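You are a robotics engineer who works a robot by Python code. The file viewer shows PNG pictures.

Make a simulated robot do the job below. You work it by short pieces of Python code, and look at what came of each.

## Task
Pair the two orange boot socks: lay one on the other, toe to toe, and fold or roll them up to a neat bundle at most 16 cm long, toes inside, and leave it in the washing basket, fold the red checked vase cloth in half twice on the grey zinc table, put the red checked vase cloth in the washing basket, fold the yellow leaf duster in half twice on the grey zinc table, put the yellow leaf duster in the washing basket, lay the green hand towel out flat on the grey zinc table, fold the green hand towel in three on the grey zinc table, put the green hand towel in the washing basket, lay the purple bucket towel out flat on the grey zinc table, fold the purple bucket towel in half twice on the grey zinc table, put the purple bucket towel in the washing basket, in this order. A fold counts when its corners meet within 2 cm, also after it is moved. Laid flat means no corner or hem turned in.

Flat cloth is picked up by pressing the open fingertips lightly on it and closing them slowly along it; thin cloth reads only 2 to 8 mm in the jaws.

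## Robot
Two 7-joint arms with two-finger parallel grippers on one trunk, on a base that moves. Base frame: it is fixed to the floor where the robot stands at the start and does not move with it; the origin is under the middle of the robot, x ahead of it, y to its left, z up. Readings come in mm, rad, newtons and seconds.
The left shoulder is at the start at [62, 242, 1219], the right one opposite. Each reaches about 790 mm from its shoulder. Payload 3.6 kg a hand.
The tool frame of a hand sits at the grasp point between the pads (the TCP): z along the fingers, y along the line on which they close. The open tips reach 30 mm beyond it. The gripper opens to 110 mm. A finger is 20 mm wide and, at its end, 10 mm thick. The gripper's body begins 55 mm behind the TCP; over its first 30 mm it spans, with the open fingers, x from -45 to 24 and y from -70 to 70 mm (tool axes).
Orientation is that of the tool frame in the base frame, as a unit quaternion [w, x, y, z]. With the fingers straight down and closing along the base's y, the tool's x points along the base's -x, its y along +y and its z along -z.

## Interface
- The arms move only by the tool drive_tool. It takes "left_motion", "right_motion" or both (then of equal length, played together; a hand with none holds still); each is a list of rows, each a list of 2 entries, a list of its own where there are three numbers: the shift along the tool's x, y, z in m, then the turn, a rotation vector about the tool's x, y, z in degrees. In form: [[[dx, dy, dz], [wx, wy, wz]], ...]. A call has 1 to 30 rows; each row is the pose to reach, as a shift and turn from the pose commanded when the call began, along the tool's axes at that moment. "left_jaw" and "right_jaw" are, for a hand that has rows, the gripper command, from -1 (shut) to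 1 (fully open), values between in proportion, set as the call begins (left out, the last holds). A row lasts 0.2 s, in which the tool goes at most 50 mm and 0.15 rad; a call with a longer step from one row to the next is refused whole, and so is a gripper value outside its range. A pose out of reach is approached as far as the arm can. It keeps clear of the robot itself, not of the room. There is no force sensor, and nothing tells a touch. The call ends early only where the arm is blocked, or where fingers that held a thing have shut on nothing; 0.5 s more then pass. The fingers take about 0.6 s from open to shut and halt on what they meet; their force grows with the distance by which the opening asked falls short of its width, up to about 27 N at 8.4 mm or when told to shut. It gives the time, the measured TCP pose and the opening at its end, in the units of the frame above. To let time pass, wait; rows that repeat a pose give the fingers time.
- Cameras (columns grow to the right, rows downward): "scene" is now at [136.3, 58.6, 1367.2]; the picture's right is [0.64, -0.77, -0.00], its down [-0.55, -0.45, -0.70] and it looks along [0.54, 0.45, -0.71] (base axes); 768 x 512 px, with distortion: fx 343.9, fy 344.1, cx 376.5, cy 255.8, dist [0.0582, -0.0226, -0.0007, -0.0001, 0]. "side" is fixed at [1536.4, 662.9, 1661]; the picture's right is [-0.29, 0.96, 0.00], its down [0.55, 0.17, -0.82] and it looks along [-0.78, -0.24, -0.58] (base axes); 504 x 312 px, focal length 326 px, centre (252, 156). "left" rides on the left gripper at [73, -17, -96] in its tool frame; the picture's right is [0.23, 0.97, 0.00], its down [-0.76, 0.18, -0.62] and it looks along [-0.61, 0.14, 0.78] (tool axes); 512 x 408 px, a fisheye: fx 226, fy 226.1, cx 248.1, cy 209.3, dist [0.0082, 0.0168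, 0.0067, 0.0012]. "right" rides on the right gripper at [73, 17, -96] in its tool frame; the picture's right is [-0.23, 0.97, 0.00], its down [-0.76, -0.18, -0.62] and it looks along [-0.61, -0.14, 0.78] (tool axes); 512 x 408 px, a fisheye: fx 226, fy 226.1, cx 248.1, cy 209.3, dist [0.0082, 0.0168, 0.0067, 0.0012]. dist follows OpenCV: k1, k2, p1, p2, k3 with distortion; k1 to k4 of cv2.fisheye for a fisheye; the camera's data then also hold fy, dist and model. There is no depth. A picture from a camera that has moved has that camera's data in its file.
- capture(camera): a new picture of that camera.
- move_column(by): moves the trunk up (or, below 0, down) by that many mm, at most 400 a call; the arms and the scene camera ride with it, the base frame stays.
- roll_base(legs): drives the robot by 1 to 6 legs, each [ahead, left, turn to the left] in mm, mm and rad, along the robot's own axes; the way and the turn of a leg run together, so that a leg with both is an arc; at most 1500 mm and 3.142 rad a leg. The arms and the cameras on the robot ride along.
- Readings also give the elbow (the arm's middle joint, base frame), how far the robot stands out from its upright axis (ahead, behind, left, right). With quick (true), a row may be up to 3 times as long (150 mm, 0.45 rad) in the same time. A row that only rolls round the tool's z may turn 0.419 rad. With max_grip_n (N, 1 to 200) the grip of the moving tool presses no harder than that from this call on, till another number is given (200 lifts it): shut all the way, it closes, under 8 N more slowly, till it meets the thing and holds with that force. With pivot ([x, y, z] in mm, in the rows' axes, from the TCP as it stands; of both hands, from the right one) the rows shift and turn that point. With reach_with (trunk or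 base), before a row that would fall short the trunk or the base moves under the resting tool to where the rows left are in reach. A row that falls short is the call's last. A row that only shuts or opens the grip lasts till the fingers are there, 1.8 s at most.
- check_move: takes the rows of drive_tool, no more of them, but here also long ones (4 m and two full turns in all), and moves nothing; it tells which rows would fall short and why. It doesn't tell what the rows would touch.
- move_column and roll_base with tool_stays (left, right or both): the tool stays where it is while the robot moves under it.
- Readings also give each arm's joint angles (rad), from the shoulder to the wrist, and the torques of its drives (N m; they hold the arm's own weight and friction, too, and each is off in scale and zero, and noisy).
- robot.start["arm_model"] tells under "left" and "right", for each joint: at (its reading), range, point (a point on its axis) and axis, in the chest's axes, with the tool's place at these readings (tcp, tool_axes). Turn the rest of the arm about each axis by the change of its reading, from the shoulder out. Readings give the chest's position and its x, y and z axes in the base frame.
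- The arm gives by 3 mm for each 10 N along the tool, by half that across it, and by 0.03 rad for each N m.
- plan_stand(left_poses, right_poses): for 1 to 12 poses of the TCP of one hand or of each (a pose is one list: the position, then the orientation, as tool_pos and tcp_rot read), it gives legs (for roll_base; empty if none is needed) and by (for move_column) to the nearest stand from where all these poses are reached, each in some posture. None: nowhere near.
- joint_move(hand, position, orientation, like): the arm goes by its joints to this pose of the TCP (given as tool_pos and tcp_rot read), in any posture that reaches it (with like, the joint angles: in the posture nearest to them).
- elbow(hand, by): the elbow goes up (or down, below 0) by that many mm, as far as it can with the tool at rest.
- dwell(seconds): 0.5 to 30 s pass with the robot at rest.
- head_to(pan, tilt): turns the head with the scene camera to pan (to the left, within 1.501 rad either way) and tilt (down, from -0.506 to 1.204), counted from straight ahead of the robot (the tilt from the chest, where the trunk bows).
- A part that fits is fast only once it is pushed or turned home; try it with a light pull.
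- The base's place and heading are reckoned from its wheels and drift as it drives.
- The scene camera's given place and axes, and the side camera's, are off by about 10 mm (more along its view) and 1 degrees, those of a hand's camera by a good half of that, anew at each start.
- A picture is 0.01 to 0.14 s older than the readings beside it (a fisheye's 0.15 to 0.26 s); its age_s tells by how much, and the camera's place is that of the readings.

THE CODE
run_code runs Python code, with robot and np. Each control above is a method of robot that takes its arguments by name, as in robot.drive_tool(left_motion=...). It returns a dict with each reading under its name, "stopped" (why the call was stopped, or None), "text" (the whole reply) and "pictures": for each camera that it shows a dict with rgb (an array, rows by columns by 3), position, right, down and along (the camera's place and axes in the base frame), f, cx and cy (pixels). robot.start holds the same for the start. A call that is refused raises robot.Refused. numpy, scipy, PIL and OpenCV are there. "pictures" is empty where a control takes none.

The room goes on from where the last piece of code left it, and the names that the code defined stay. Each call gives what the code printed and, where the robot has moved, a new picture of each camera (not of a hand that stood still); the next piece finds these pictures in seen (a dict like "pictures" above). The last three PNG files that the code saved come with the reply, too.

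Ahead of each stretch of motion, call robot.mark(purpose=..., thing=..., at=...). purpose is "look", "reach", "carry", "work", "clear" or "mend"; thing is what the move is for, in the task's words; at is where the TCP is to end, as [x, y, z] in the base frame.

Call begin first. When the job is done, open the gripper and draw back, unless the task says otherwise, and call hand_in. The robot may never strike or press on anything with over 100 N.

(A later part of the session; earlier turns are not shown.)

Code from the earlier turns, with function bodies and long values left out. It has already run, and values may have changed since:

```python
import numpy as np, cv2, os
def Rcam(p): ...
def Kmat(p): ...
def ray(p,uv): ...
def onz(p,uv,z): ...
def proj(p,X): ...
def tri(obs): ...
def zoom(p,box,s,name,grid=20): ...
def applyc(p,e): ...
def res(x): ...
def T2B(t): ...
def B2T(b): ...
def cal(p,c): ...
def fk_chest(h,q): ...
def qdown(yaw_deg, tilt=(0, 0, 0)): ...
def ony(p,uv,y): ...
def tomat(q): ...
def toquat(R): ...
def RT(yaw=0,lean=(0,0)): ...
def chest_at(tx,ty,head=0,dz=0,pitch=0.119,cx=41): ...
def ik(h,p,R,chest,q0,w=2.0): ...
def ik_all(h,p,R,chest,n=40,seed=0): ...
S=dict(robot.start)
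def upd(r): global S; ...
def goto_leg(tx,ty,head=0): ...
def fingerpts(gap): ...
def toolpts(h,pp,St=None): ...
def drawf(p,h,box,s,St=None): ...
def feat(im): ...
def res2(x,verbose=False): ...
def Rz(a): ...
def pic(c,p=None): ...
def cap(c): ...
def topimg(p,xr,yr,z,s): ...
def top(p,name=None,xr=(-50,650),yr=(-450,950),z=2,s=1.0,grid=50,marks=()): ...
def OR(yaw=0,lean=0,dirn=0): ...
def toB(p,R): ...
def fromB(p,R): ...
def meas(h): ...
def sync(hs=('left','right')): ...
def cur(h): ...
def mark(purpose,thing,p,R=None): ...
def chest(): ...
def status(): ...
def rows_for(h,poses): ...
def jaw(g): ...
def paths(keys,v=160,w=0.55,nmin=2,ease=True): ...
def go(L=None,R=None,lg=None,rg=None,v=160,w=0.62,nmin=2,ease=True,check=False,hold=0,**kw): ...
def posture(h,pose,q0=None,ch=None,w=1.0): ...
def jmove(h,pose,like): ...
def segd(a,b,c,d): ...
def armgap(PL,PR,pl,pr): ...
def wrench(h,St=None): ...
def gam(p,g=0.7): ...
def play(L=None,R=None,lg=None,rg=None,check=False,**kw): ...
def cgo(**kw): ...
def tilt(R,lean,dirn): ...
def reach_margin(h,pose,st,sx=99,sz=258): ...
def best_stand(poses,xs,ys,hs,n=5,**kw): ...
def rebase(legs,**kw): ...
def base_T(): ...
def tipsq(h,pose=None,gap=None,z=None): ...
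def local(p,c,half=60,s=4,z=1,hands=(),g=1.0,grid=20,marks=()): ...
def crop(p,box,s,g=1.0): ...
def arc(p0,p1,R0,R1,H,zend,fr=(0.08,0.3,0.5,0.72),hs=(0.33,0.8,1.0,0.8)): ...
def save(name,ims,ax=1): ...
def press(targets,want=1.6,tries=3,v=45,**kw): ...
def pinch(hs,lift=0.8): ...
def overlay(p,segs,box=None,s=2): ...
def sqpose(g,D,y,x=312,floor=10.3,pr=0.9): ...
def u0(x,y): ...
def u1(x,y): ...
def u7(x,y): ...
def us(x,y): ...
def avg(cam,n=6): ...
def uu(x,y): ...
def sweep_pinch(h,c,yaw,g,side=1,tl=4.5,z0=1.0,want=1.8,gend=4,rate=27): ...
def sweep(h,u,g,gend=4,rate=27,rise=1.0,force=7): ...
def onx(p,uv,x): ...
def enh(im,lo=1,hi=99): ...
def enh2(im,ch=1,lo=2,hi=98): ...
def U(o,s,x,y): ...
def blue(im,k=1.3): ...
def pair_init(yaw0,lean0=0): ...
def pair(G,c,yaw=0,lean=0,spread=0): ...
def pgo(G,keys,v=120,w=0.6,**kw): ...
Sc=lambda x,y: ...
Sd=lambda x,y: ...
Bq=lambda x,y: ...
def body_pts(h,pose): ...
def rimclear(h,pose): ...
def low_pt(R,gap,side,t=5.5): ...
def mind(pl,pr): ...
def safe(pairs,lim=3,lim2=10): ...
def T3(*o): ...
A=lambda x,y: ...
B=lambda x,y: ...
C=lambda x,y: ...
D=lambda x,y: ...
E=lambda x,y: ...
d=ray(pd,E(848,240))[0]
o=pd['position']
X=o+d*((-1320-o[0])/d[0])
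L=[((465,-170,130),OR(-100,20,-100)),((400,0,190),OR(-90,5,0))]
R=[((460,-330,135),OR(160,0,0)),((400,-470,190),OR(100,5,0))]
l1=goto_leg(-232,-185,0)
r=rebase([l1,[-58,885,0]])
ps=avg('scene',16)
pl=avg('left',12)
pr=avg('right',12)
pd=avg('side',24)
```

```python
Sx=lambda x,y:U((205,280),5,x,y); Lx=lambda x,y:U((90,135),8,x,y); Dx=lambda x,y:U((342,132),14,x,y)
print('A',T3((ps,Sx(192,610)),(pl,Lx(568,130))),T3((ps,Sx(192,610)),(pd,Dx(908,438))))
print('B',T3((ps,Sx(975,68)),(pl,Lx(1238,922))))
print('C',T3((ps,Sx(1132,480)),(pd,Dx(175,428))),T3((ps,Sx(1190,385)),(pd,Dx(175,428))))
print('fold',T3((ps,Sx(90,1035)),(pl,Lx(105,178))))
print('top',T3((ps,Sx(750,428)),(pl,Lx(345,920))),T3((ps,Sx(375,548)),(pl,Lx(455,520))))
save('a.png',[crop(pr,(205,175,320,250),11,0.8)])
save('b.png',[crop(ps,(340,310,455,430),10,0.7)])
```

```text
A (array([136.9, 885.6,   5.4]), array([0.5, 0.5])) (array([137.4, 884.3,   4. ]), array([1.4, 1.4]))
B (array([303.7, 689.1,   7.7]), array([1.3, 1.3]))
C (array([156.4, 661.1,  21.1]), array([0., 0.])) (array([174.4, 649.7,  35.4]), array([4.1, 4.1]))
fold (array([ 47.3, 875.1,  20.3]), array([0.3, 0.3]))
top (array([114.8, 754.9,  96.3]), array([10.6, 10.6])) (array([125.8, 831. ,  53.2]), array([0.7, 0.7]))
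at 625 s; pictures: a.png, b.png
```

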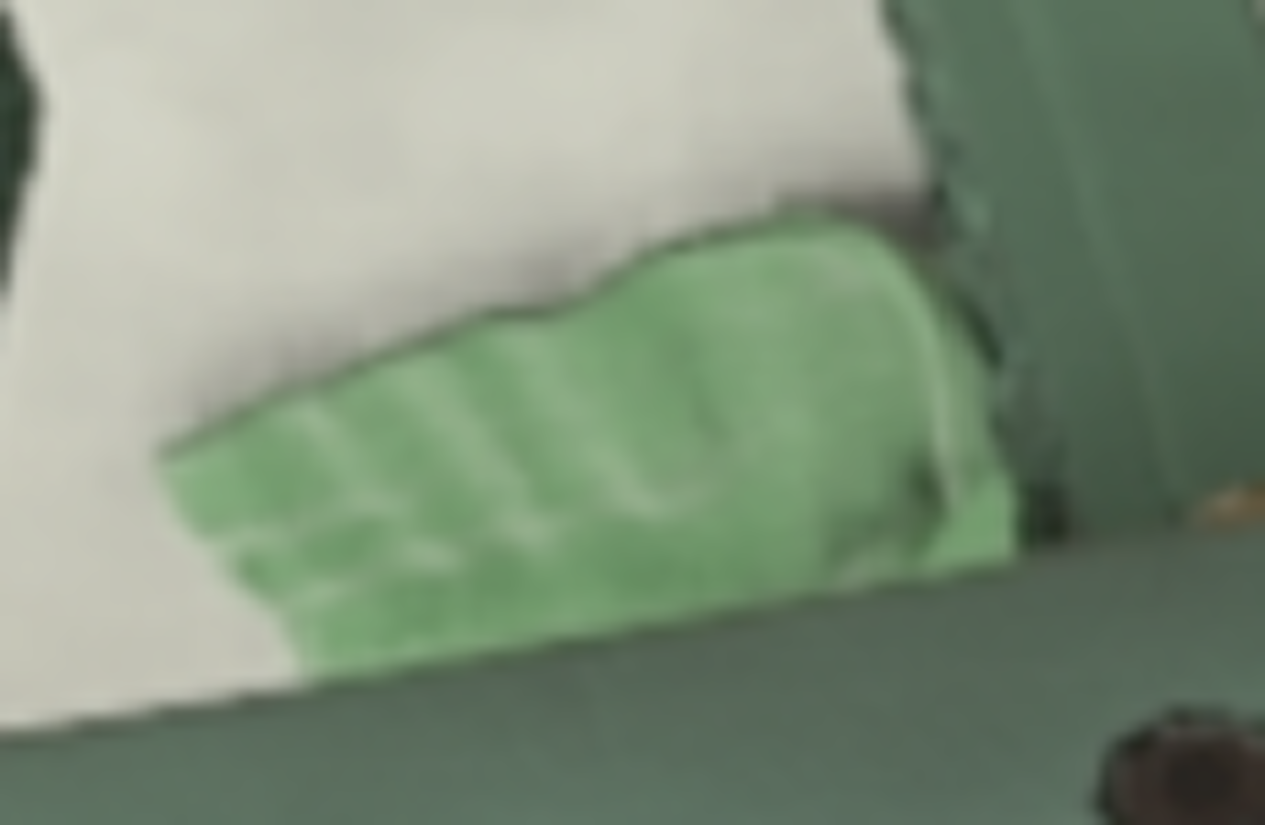

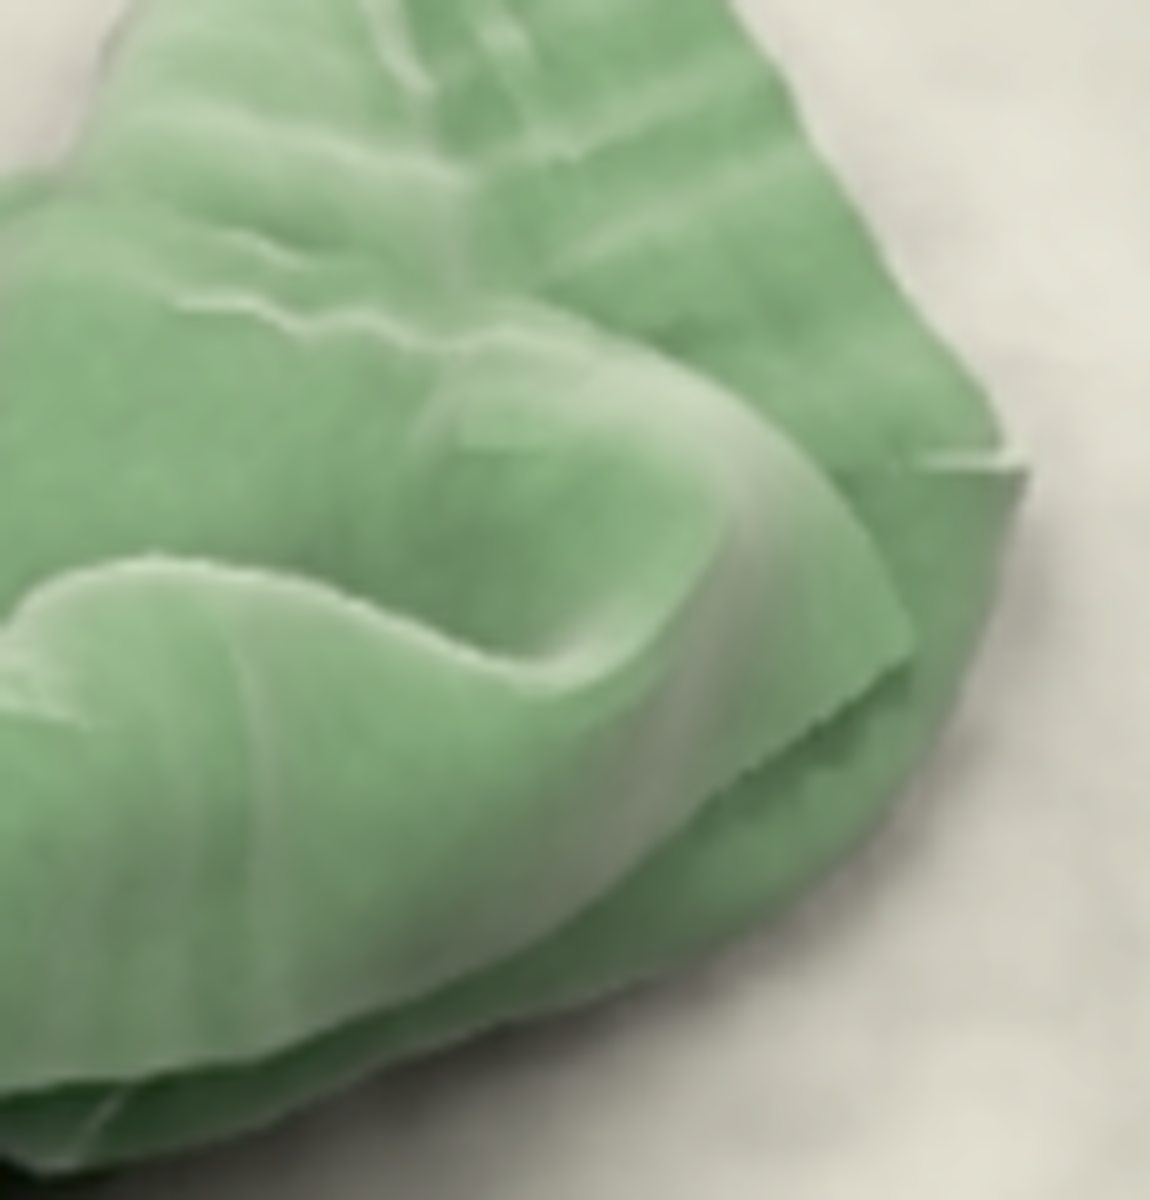

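```python
RL=OR(-96,0,0); RR=OR(75,35,75)
mark('reach','green hand towel',(122,874,45),RL)
cgo(L=[((150,900,110),OR(-94,0,0)),((120,876,55),RL)],R=[((170,560,120),OR(85,20,75)),((140,610,70),RR)],lg=46,rg=30,v=170)
status()
ps=avg('scene',6); pl=avg('left',6); pr=avg('right',8)
save('a.png',[crop(pr,(100,50,420,260),4,0.8)])
save('b.png',[local(pl,(120,860),half=60,s=6,z=5,hands=('left',),g=0.8)])
```

```text
left tip [120.4 875.8  55. ] err [ 0.4 -0.2  0. ] rot [-0.1  0.1  0.1] gap 45.5 q [ 1.77  0.74 -1.5   2.23  2.26 -1.99  0.48] tau [11.2  0.9  4.6 -0.1  0.   0.1  0. ] el [  69. 1160.  259.]
right tip [139.6 610.3  70.5] err [-0.4  0.3  0.5] rot [-0.  0.  0.] gap 30.2 q [ 1.78  1.08 -1.59  2.33  1.89 -1.1   0.22] tau [ 9.  -0.2  6.7 -0.6 -0.2  0.5 -0.1] el [-14. 226. 258.]
at 627 s; pictures: scene, right, left, side, a.png, b.png
```

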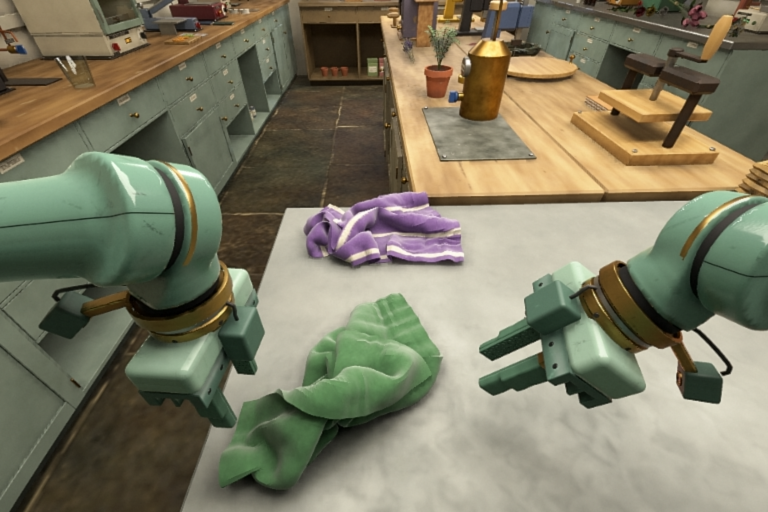

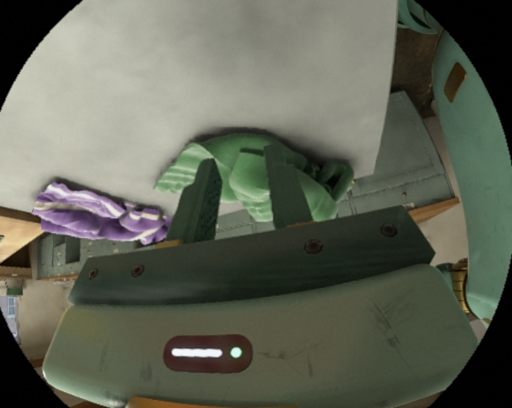

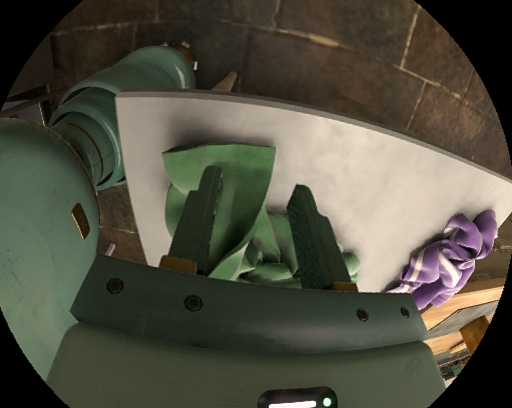

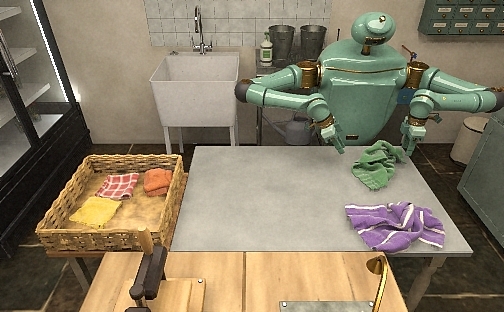

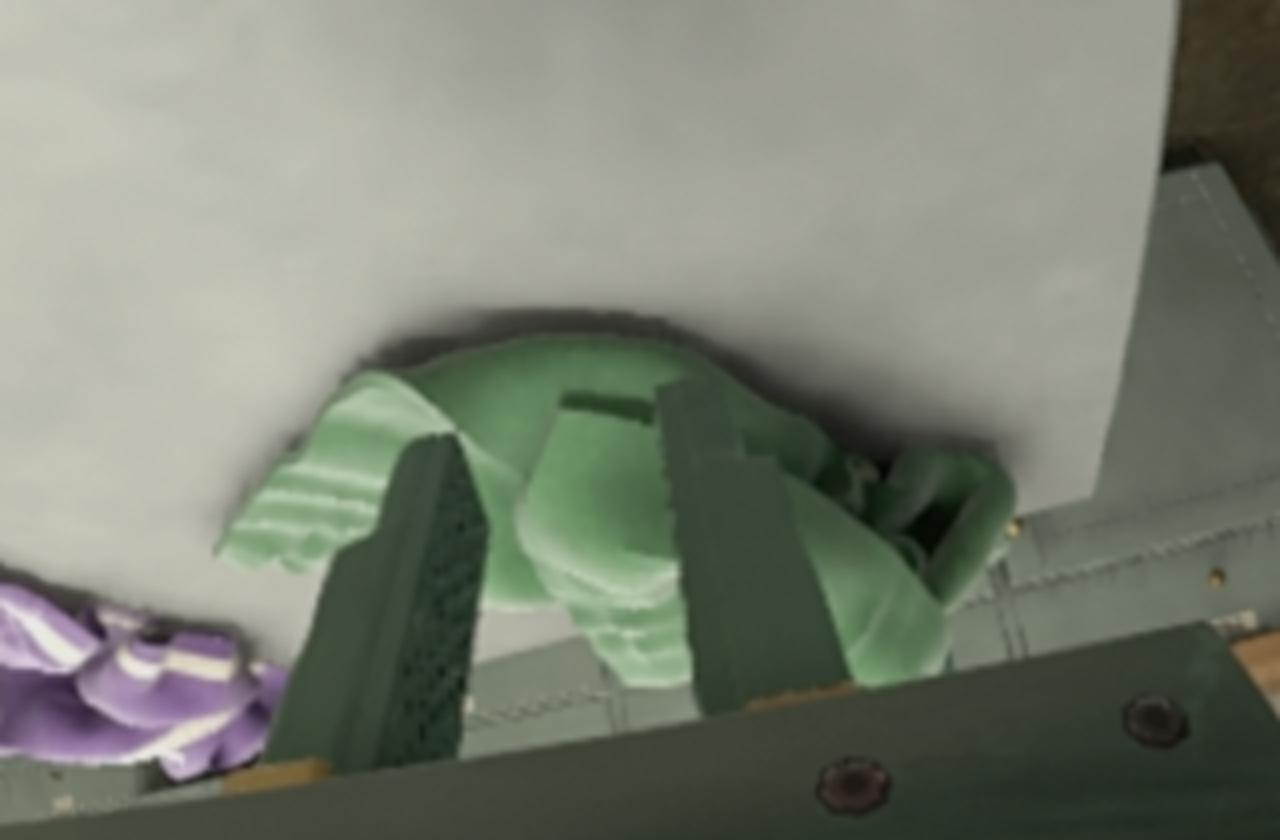

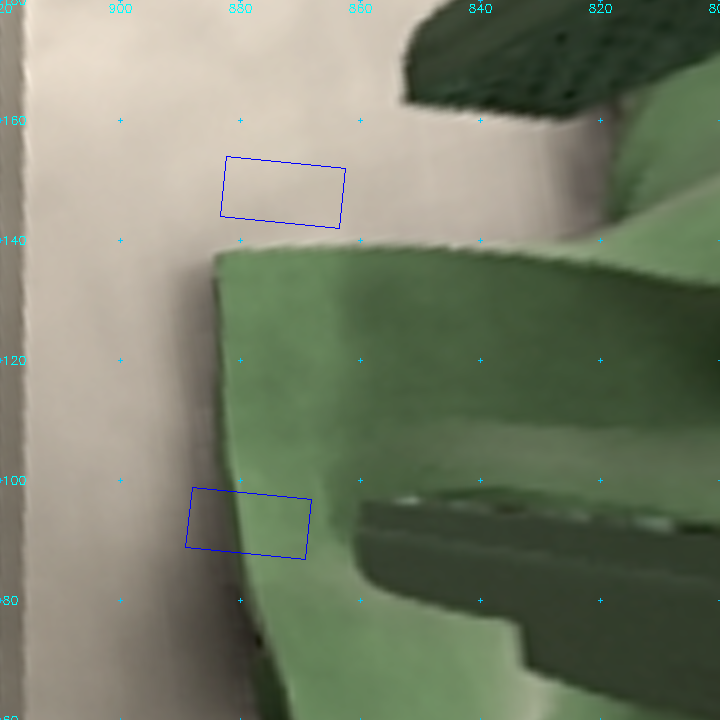

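```python
Rx=lambda x,y:U((100,50),4,x,y)
print('C',T3((ps,Sx(1132,480)),(pr,Rx(560,408))),'kink',T3((ps,Sx(1190,385)),(pr,Rx(378,372))))
def curve3(pa,A,pb,Bc):
    # A: points on a curve in pa; Bc: polyline of the same curve in pb
    Bc=np.array(Bc,float); t=np.linspace(0,len(Bc)-1,200); Bi=np.c_[np.interp(t,range(len(Bc)),Bc[:,0]),np.interp(t,range(len(Bc)),Bc[:,1])]
    o=[]
    for a in A:
        r=[tri([(pa,a),(pb,tuple(b))]) for b in Bi]; i=int(np.argmin([x[1][0] for x in r])); o.append(np.r_[r[i][0],r[i][1][0]])
    return np.array(o).round(1)
print('side hem',curve3(pr,[Rx(548,445),Rx(530,485),Rx(518,520),Rx(535,560)],pd,[Dx(175,428),Dx(300,428),Dx(420,412),Dx(520,385),Dx(635,370)]))
print('AC hem',curve3(pr,[Rx(600,412),Rx(650,424)],ps,[Sx(1132,480),Sx(1050,535),Sx(950,610),Sx(830,665)]), curve3(pr,[Rx(790,480),Rx(870,525),Rx(940,600)],ps,[Sx(1050,535),Sx(950,610),Sx(830,665),Sx(740,690),Sx(650,695),Sx(560,680),Sx(460,635)]))
print('low rim',curve3(pr,[Rx(480,345),Rx(580,335),Rx(680,348)],ps,[Sx(1190,385),Sx(1165,470),Sx(1120,560),Sx(1060,615),Sx(950,660),Sx(800,715)]))
save('a.png',[crop(pr,(180,115,320,225),9,0.7)])
```

```text
C (array([158.2, 661. ,  24.2]), array([3.1, 3.1])) kink (array([193.9, 639.1,   9.7]), array([3.6, 3.6]))
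side hem [[168.4 667.9  30.    0.1]
 [176.8 672.9  36.2   0. ]
 [184.1 678.4  41.5   0. ]
 [188.3 694.   46.5   0. ]]
AC hem [[151.6 662.4  29.7   0.1]
 [143.8 673.6  30.5   0. ]] [[118.6 702.3  42.    0. ]
 [103.  724.3  51.2   0. ]
 [ 89.8 728.8  75.    0. ]]
low rim [[173.  647.1  10.    0. ]
 [152.2 658.7   9.4   0.1]
 [133.  675.1  11.6   0.1]]
at 627 s; pictures: a.png
```

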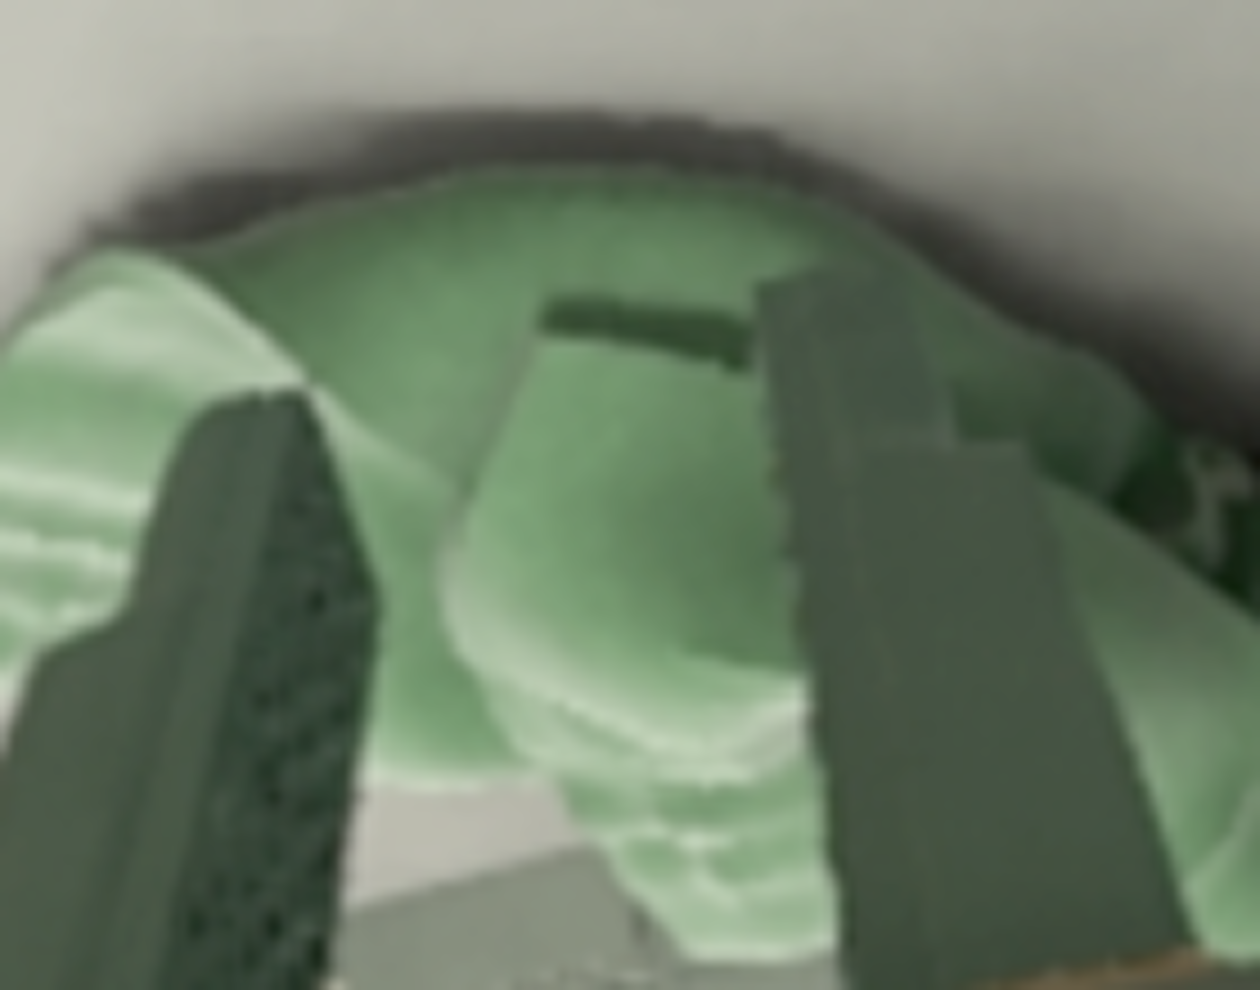

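```python
RL=OR(-90,0,0); RR=OR(82,24,82)
mark('reach','green hand towel',(163,684,32),RR)
cgo(L=[((122,872,30),RL),((122,872,14),RL)],R=[((158,668,66),RR),((163,684,33),RR)],lg=38,rg=56,v=90)
press({'left':([122,872],1.0,RL)},want=2.2,tries=3,v=35)
status()
ps=avg('scene',6); pl=avg('left',4); pr=avg('right',6)
save('a.png',[crop(pr,(120,80,380,250),4,0.8)])
save('b.png',[crop(ps,(340,300,500,440),6,0.8)])
```

```text
z {'left': 1.0} give {'left': 2.6}
left tip [122.  871.7   3.6] err [ 0.  -0.3  2.6] rot [0.  0.  0.2] gap 37.7 q [ 1.63  0.73 -1.53  2.22  2.07 -1.94  0.55] tau [ 8.5  0.1  2.4  0.6 -0.2  0.2  0. ] el [  69. 1157.  222.]
right tip [162.4 683.8  33. ] err [-0.6 -0.2 -0. ] rot [-0.1 -0.1 -0. ] gap 56.2 q [ 1.81  0.67 -1.7   2.09  1.88 -1.23  0.33] tau [12.  -0.3  7.6 -0.3 -0.2  0.4 -0. ] el [ 77. 316. 265.]
at 630 s; pictures: scene, right, left, side, a.png, b.png
```

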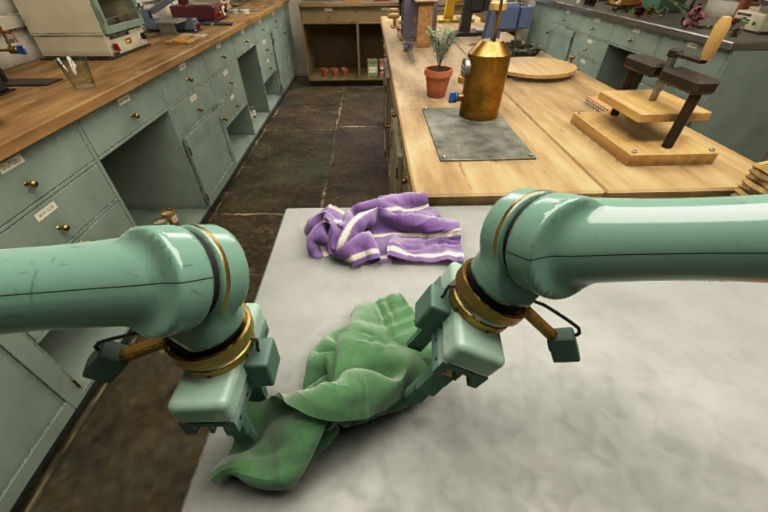

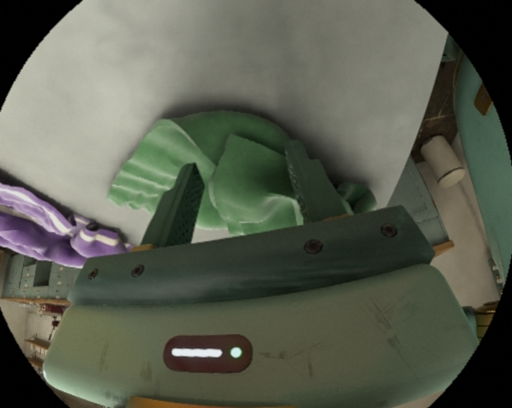

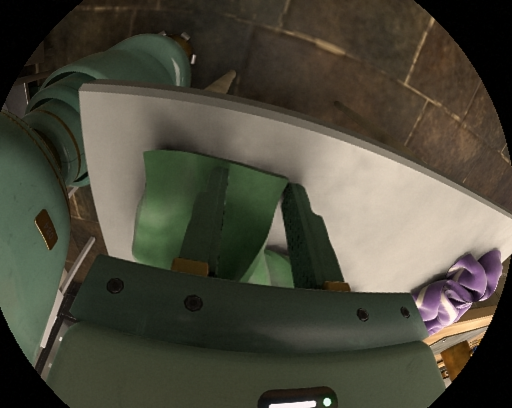

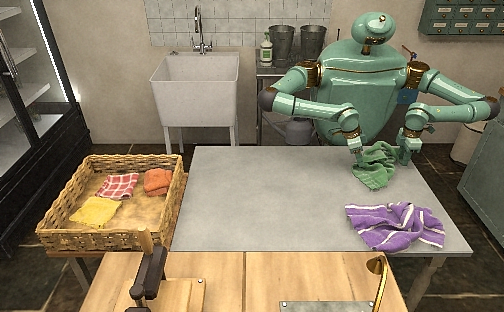

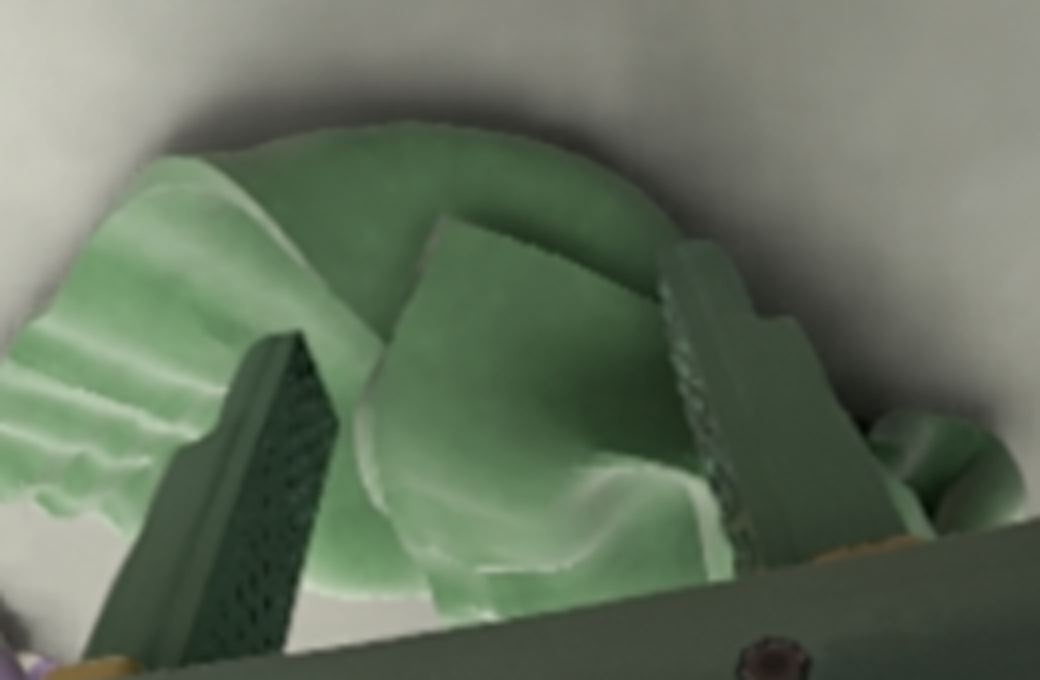

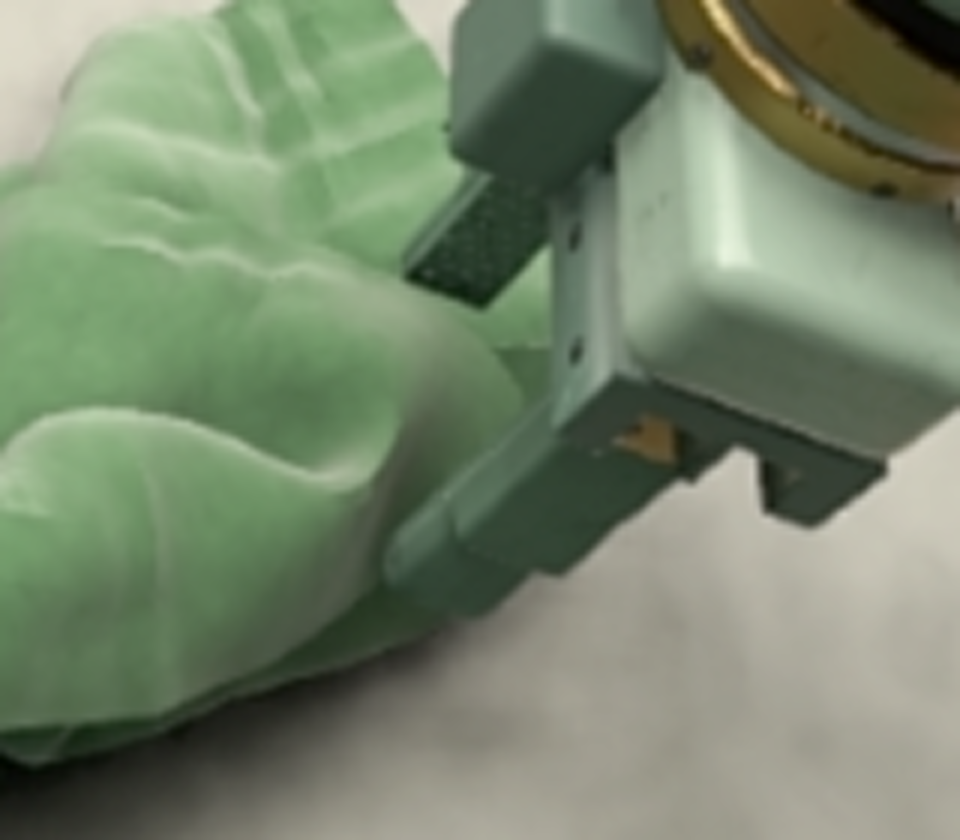

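```python
R2=lambda x,y:U((120,80),4,x,y); S2=lambda x,y:U((340,300),6,x,y)
print('C',T3((ps,Sx(1132,480)),(pr,R2(445,213))))
hem=[Sx(1132,480),Sx(1112,425),Sx(1080,380),Sx(1040,350),Sx(980,320),Sx(930,303),Sx(860,310)]
X=curve3(pr,[R2(420,275),R2(385,345),R2(362,400),R2(360,450),R2(385,510)],ps,hem); print(X)
p,Rm=meas('right'); print(((X[:,:3]-p)@Rm).round(1))
X=curve3(pr,[R2(520,240),R2(590,272),R2(655,300)],ps,[Sx(1132,480),Sx(1050,535),Sx(950,610),Sx(830,665)]); print(X, ((X[:,:3]-p)@Rm).round(1))
```

```text
C (array([157.5, 661.5,  23.4]), array([2.3, 2.3]))
[[165.4 665.7  31.4   0. ]
 [174.7 672.9  36.    0. ]
 [184.3 683.7  36.2   0.1]
 [191.2 695.9  37.1   0. ]
 [192.7 708.6  42.6   0.2]]
[[ 16.7  -5.5  -5.7]
 [  7.1 -13.8  -6.4]
 [ -4.  -21.8  -1.7]
 [-16.2 -26.9   2.8]
 [-30.2 -26.6   2.9]]
[[149.1 663.   33.6   0.1]
 [142.1 673.7  33.5   0. ]
 [134.7 686.2  31.6   0. ]] [[20.3 10.2 -9.7]
 [11.5 18.6 -5.7]
 [ 1.9 27.7  0.6]]
at 630 s; pictures: none, as the robot has not moved
```

```python
p,_=cur('right'); t=p+RR[:,2]*7+RR[:,0]*3
cgo(R=[(t,RR)],v=40)
ex=RR[:,1]*-1 if RR[0,1]<0 else RR[:,1]
P=[(t+ex*6*min(1,(i+1.6)/9),RR) for i in range(9)]
play(L=[cur('left')]*9,R=P,lg=0,rg=0,max_grip_n=7)
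print(S['left_finger_gap'],S['right_finger_gap'])
play(L=[(cur('left')[0]+[0,0,1],RL)],R=[cur('right')],lg=0,rg=0,max_grip_n=25)
status()
ps=avg('scene',4); pl=avg('left',4); pr=avg('right',4)
save('a.png',[crop(pr,(140,80,360,250),4,0.8),crop(pl,(150,100,350,270),4,0.8)])
```

```text
7.5 19.8
left tip [121.5 871.3   3.7] err [-0.5 -0.7  1.7] rot [-0.2  0.3 -0.1] gap 7.5 q [ 1.63  0.73 -1.53  2.21  2.08 -1.94  0.54] tau [ 9.6  0.4  2.9  0.6 -0.3 -0.1  0.1] el [  69. 1157.  222.]
right tip [169.2 682.7  25.8] err [ 0.3 -0.6  0.4] rot [ 0.2 -0.   0.1] gap 7.8 q [ 1.79  0.66 -1.7   2.07  1.88 -1.23  0.3 ] tau [12.4 -0.4  7.4 -0.3 -0.2  0.3  0. ] el [ 78. 317. 259.]
at 634 s; pictures: scene, right, left, side, a.png
```

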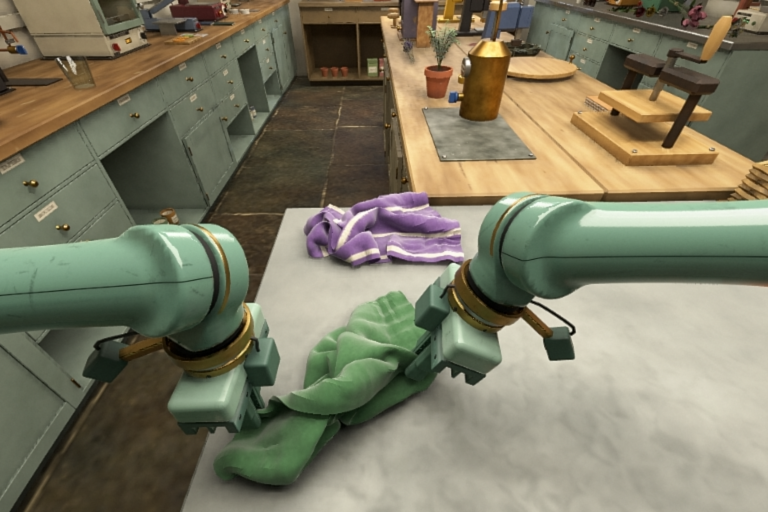

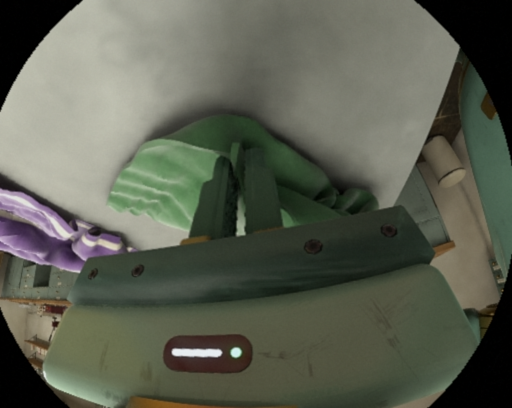

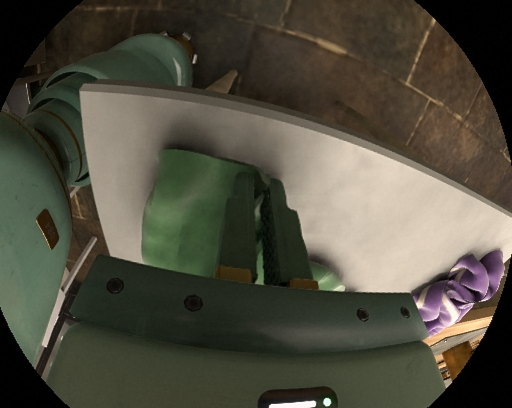

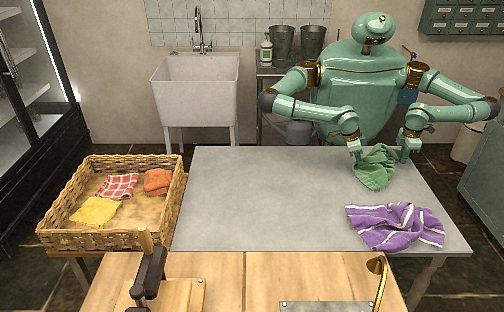

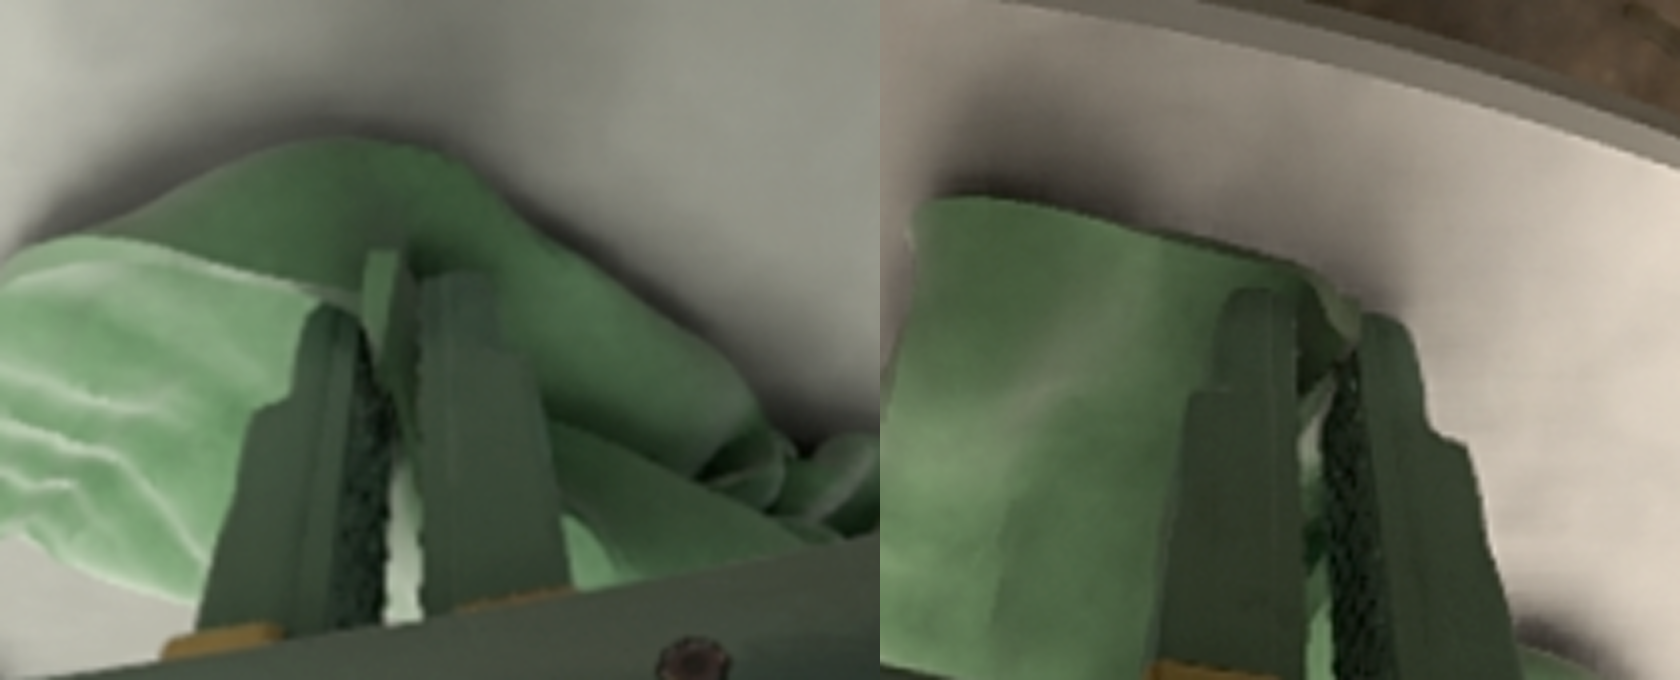

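```python
mark('work','green hand towel',(170,870,220),RL)
RL2=OR(-90,10,-90); RR2=OR(90,10,90)
cgo(L=[((124,870,50),RL),((170,868,215),RL2)],R=[((168,676,75),RR),((170,658,215),RR2)],v=120)
status()
ps=avg('scene',4); pl=avg('left',4); pr=avg('right',4); pd=avg('side',6)
save('a.png',[crop(pd,(300,70,450,220),6)])
```

```text
left tip [170.4 868.5 214.7] err [ 0.4  0.5 -0.3] rot [ 0.2  0.3 -0.3] gap 4.2 q [ 2.08  0.73 -1.36  1.9   2.7  -2.11  0.42] tau [12.3 -0.6  4.1 -1.7 -0.1  0.2  0.1] el [  60. 1157.  338.]
right tip [170.4 657.8 214.8] err [ 0.4 -0.2 -0.2] rot [-0.1 -0.2  0.1] gap 7.5 q [ 2.29  0.53 -1.63  1.82  2.65 -1.8   0.27] tau [12.6 -0.3  7.5 -3.  -0.2  0.2 -0.1] el [ 64. 353. 395.]
at 638 s; pictures: scene, right, left, side, a.png
```

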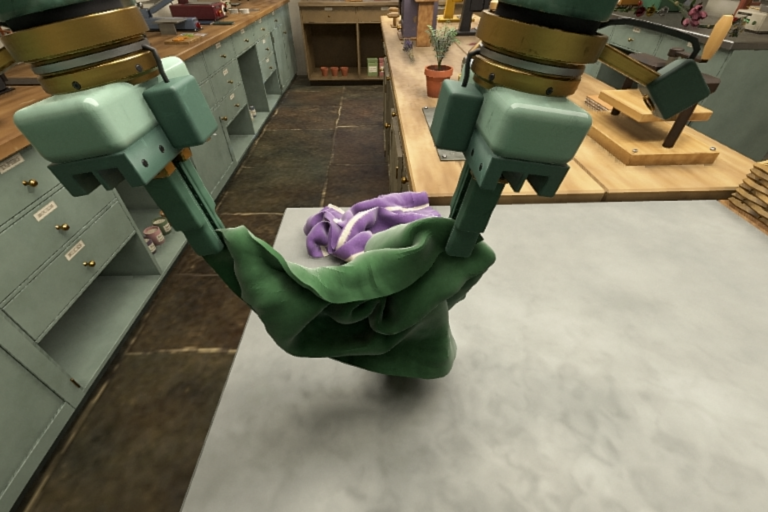

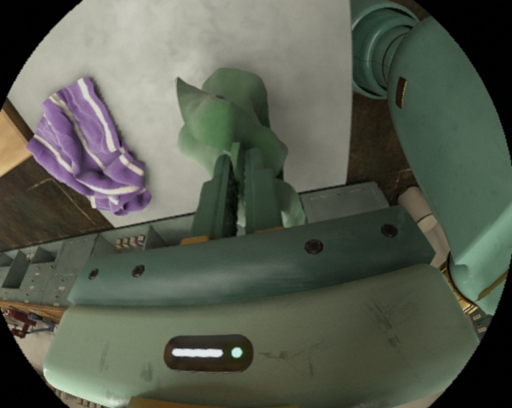

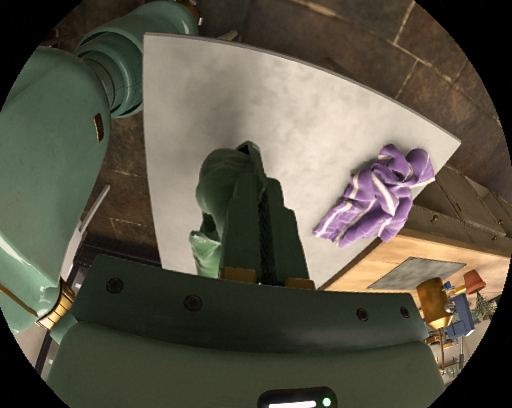

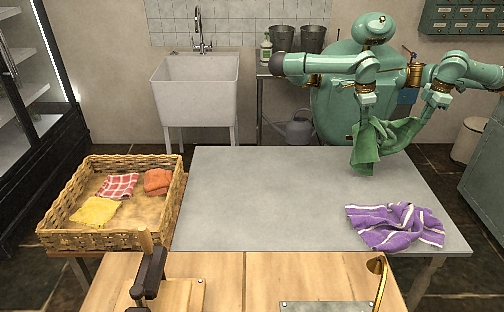

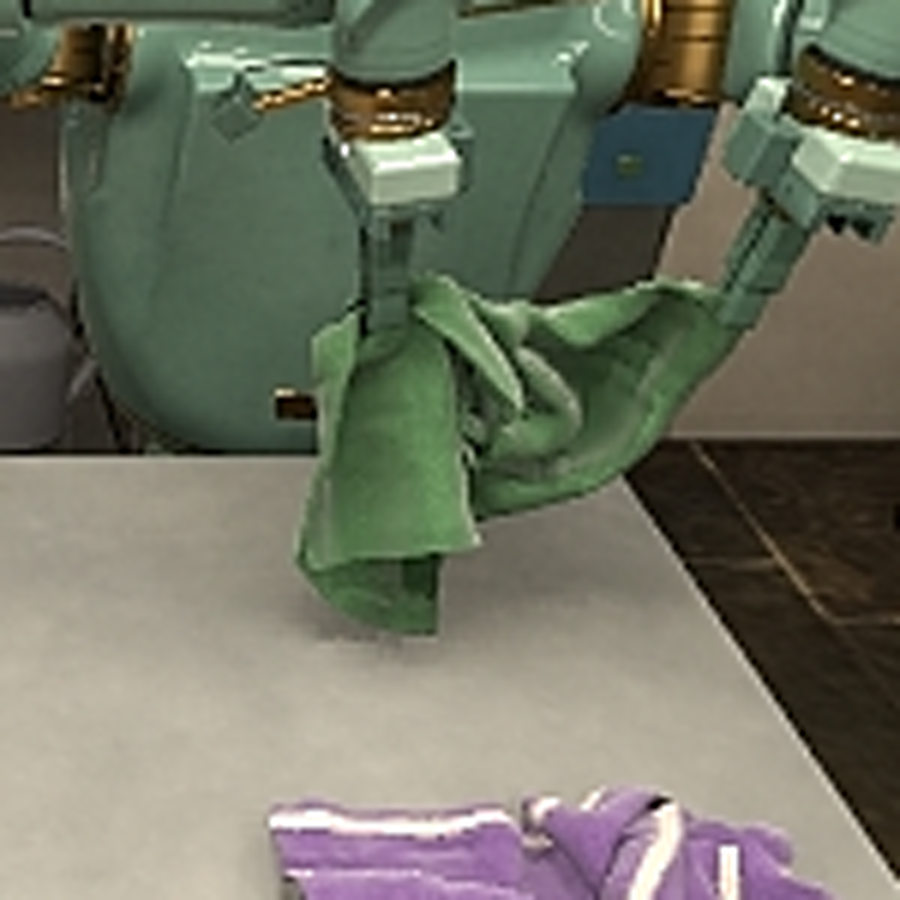

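```python
ps=avg('scene',12); pr=avg('right',8); pl=avg('left',8)
save('a.png',[crop(ps,(190,190,510,390),4,0.6)])
save('b.png',[crop(pr,(160,55,320,235),5,0.7),crop(pl,(170,120,300,300),5,0.6)])
```

```text
at 638 s; pictures: a.png, b.png
```

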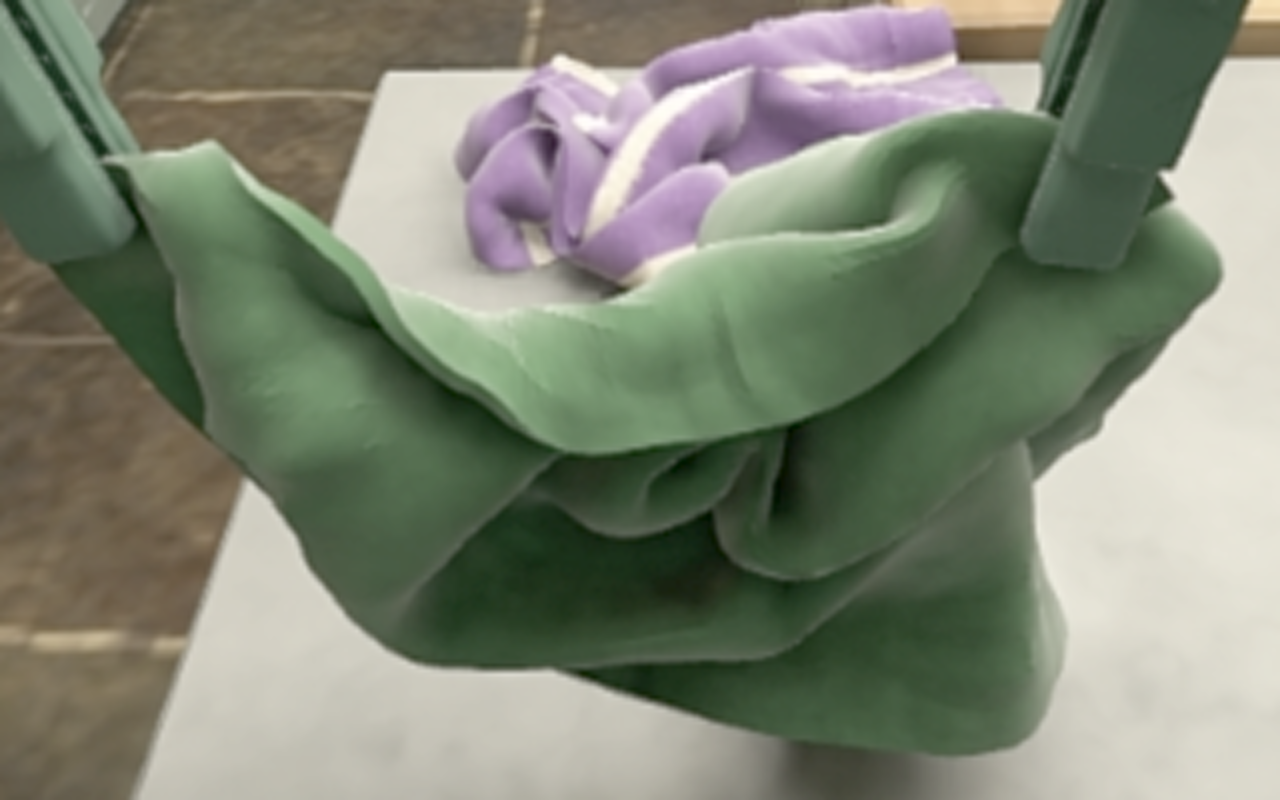

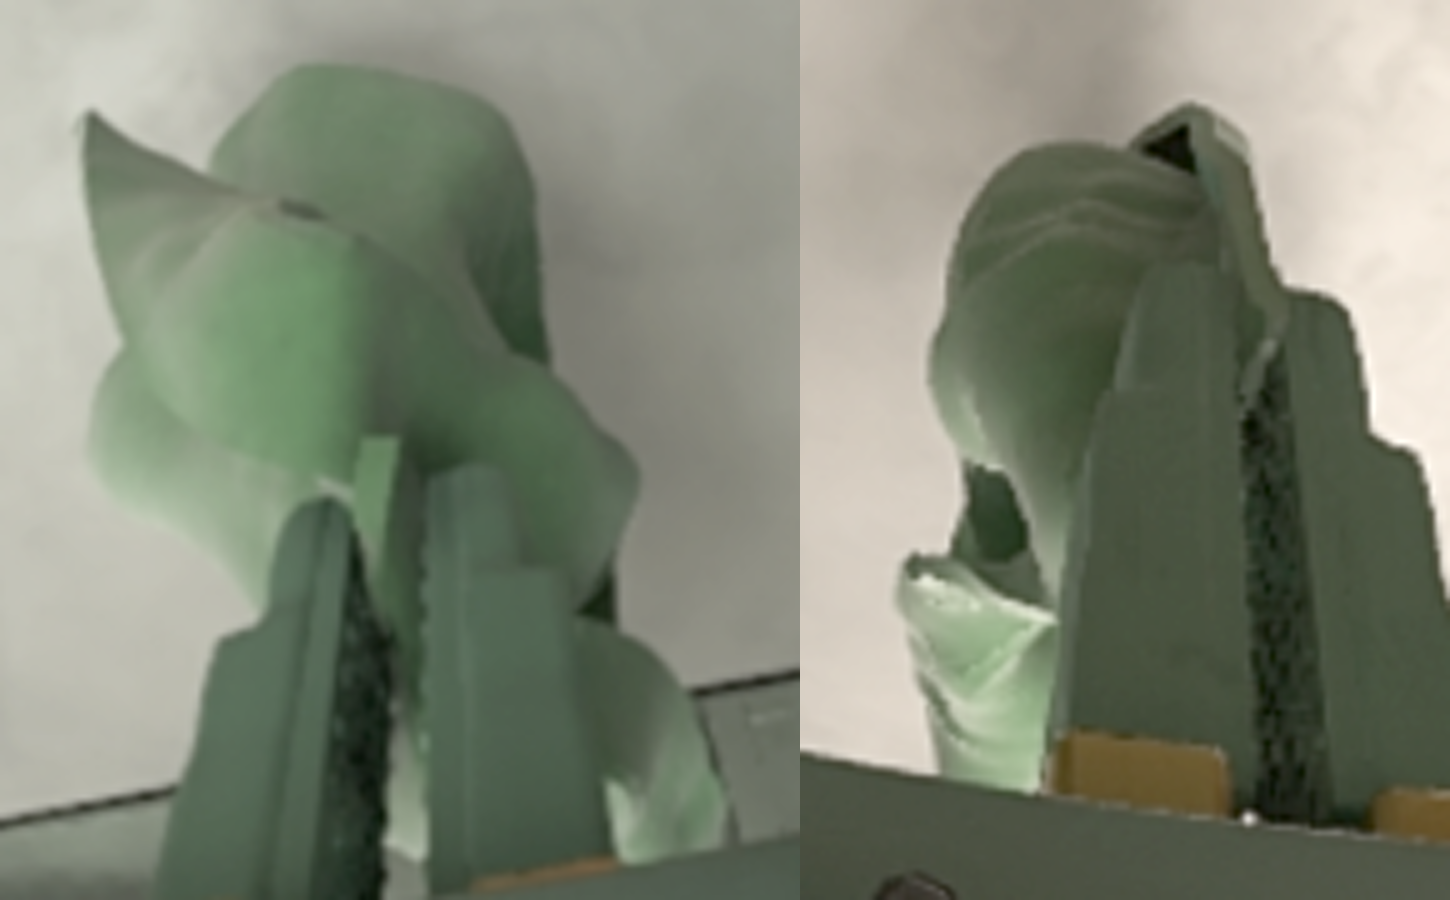

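```python
mark('mend','green hand towel',(190,570,120),OR(90,35,90))
play(R=[cur('right')]*2,rg=40,max_grip_n=200)
cgo(L=[((190,830,240),OR(-90,5,-90))],R=[((190,560,150),OR(90,35,90))],v=130)
r=upd(robot.move_column(by=230)); sync(); print(r['stopped']); status()
print(S['chest position'],S['chest axes'])
ps=avg('scene',4); pl=avg('left',4); pr=avg('right',4); pd=avg('side',6)
save('a.png',[crop(pd,(310,20,470,200),5)])
```

```text
None
left tip [190.8 829.7 468.7] err [0. 0. 0.] rot [0. 0. 0.] gap 4.2 q [ 2.07  0.44 -1.61  1.44  2.72 -2.1   0.19] tau [14.5  0.   4.4 -2.8  0.1  0.1  0.1] el [  25. 1077.  619.]
right tip [190.8 559.5 379. ] err [0. 0. 0.] rot [0. 0. 0.] gap 39.5 q [ 1.48  0.88 -1.16  1.69  2.48 -1.73 -0.23] tau [13.8  1.1  7.8  0.4  0.2  0.4  0. ] el [-29. 264. 472.]
[-4.3, 685.1, 1351.0] [[0.9585, 0.2822, -0.0413], [-0.2824, 0.9593, 0.0001], [0.0397, 0.0116, 0.9991]]
at 647 s; pictures: scene, right, left, side, a.png
```

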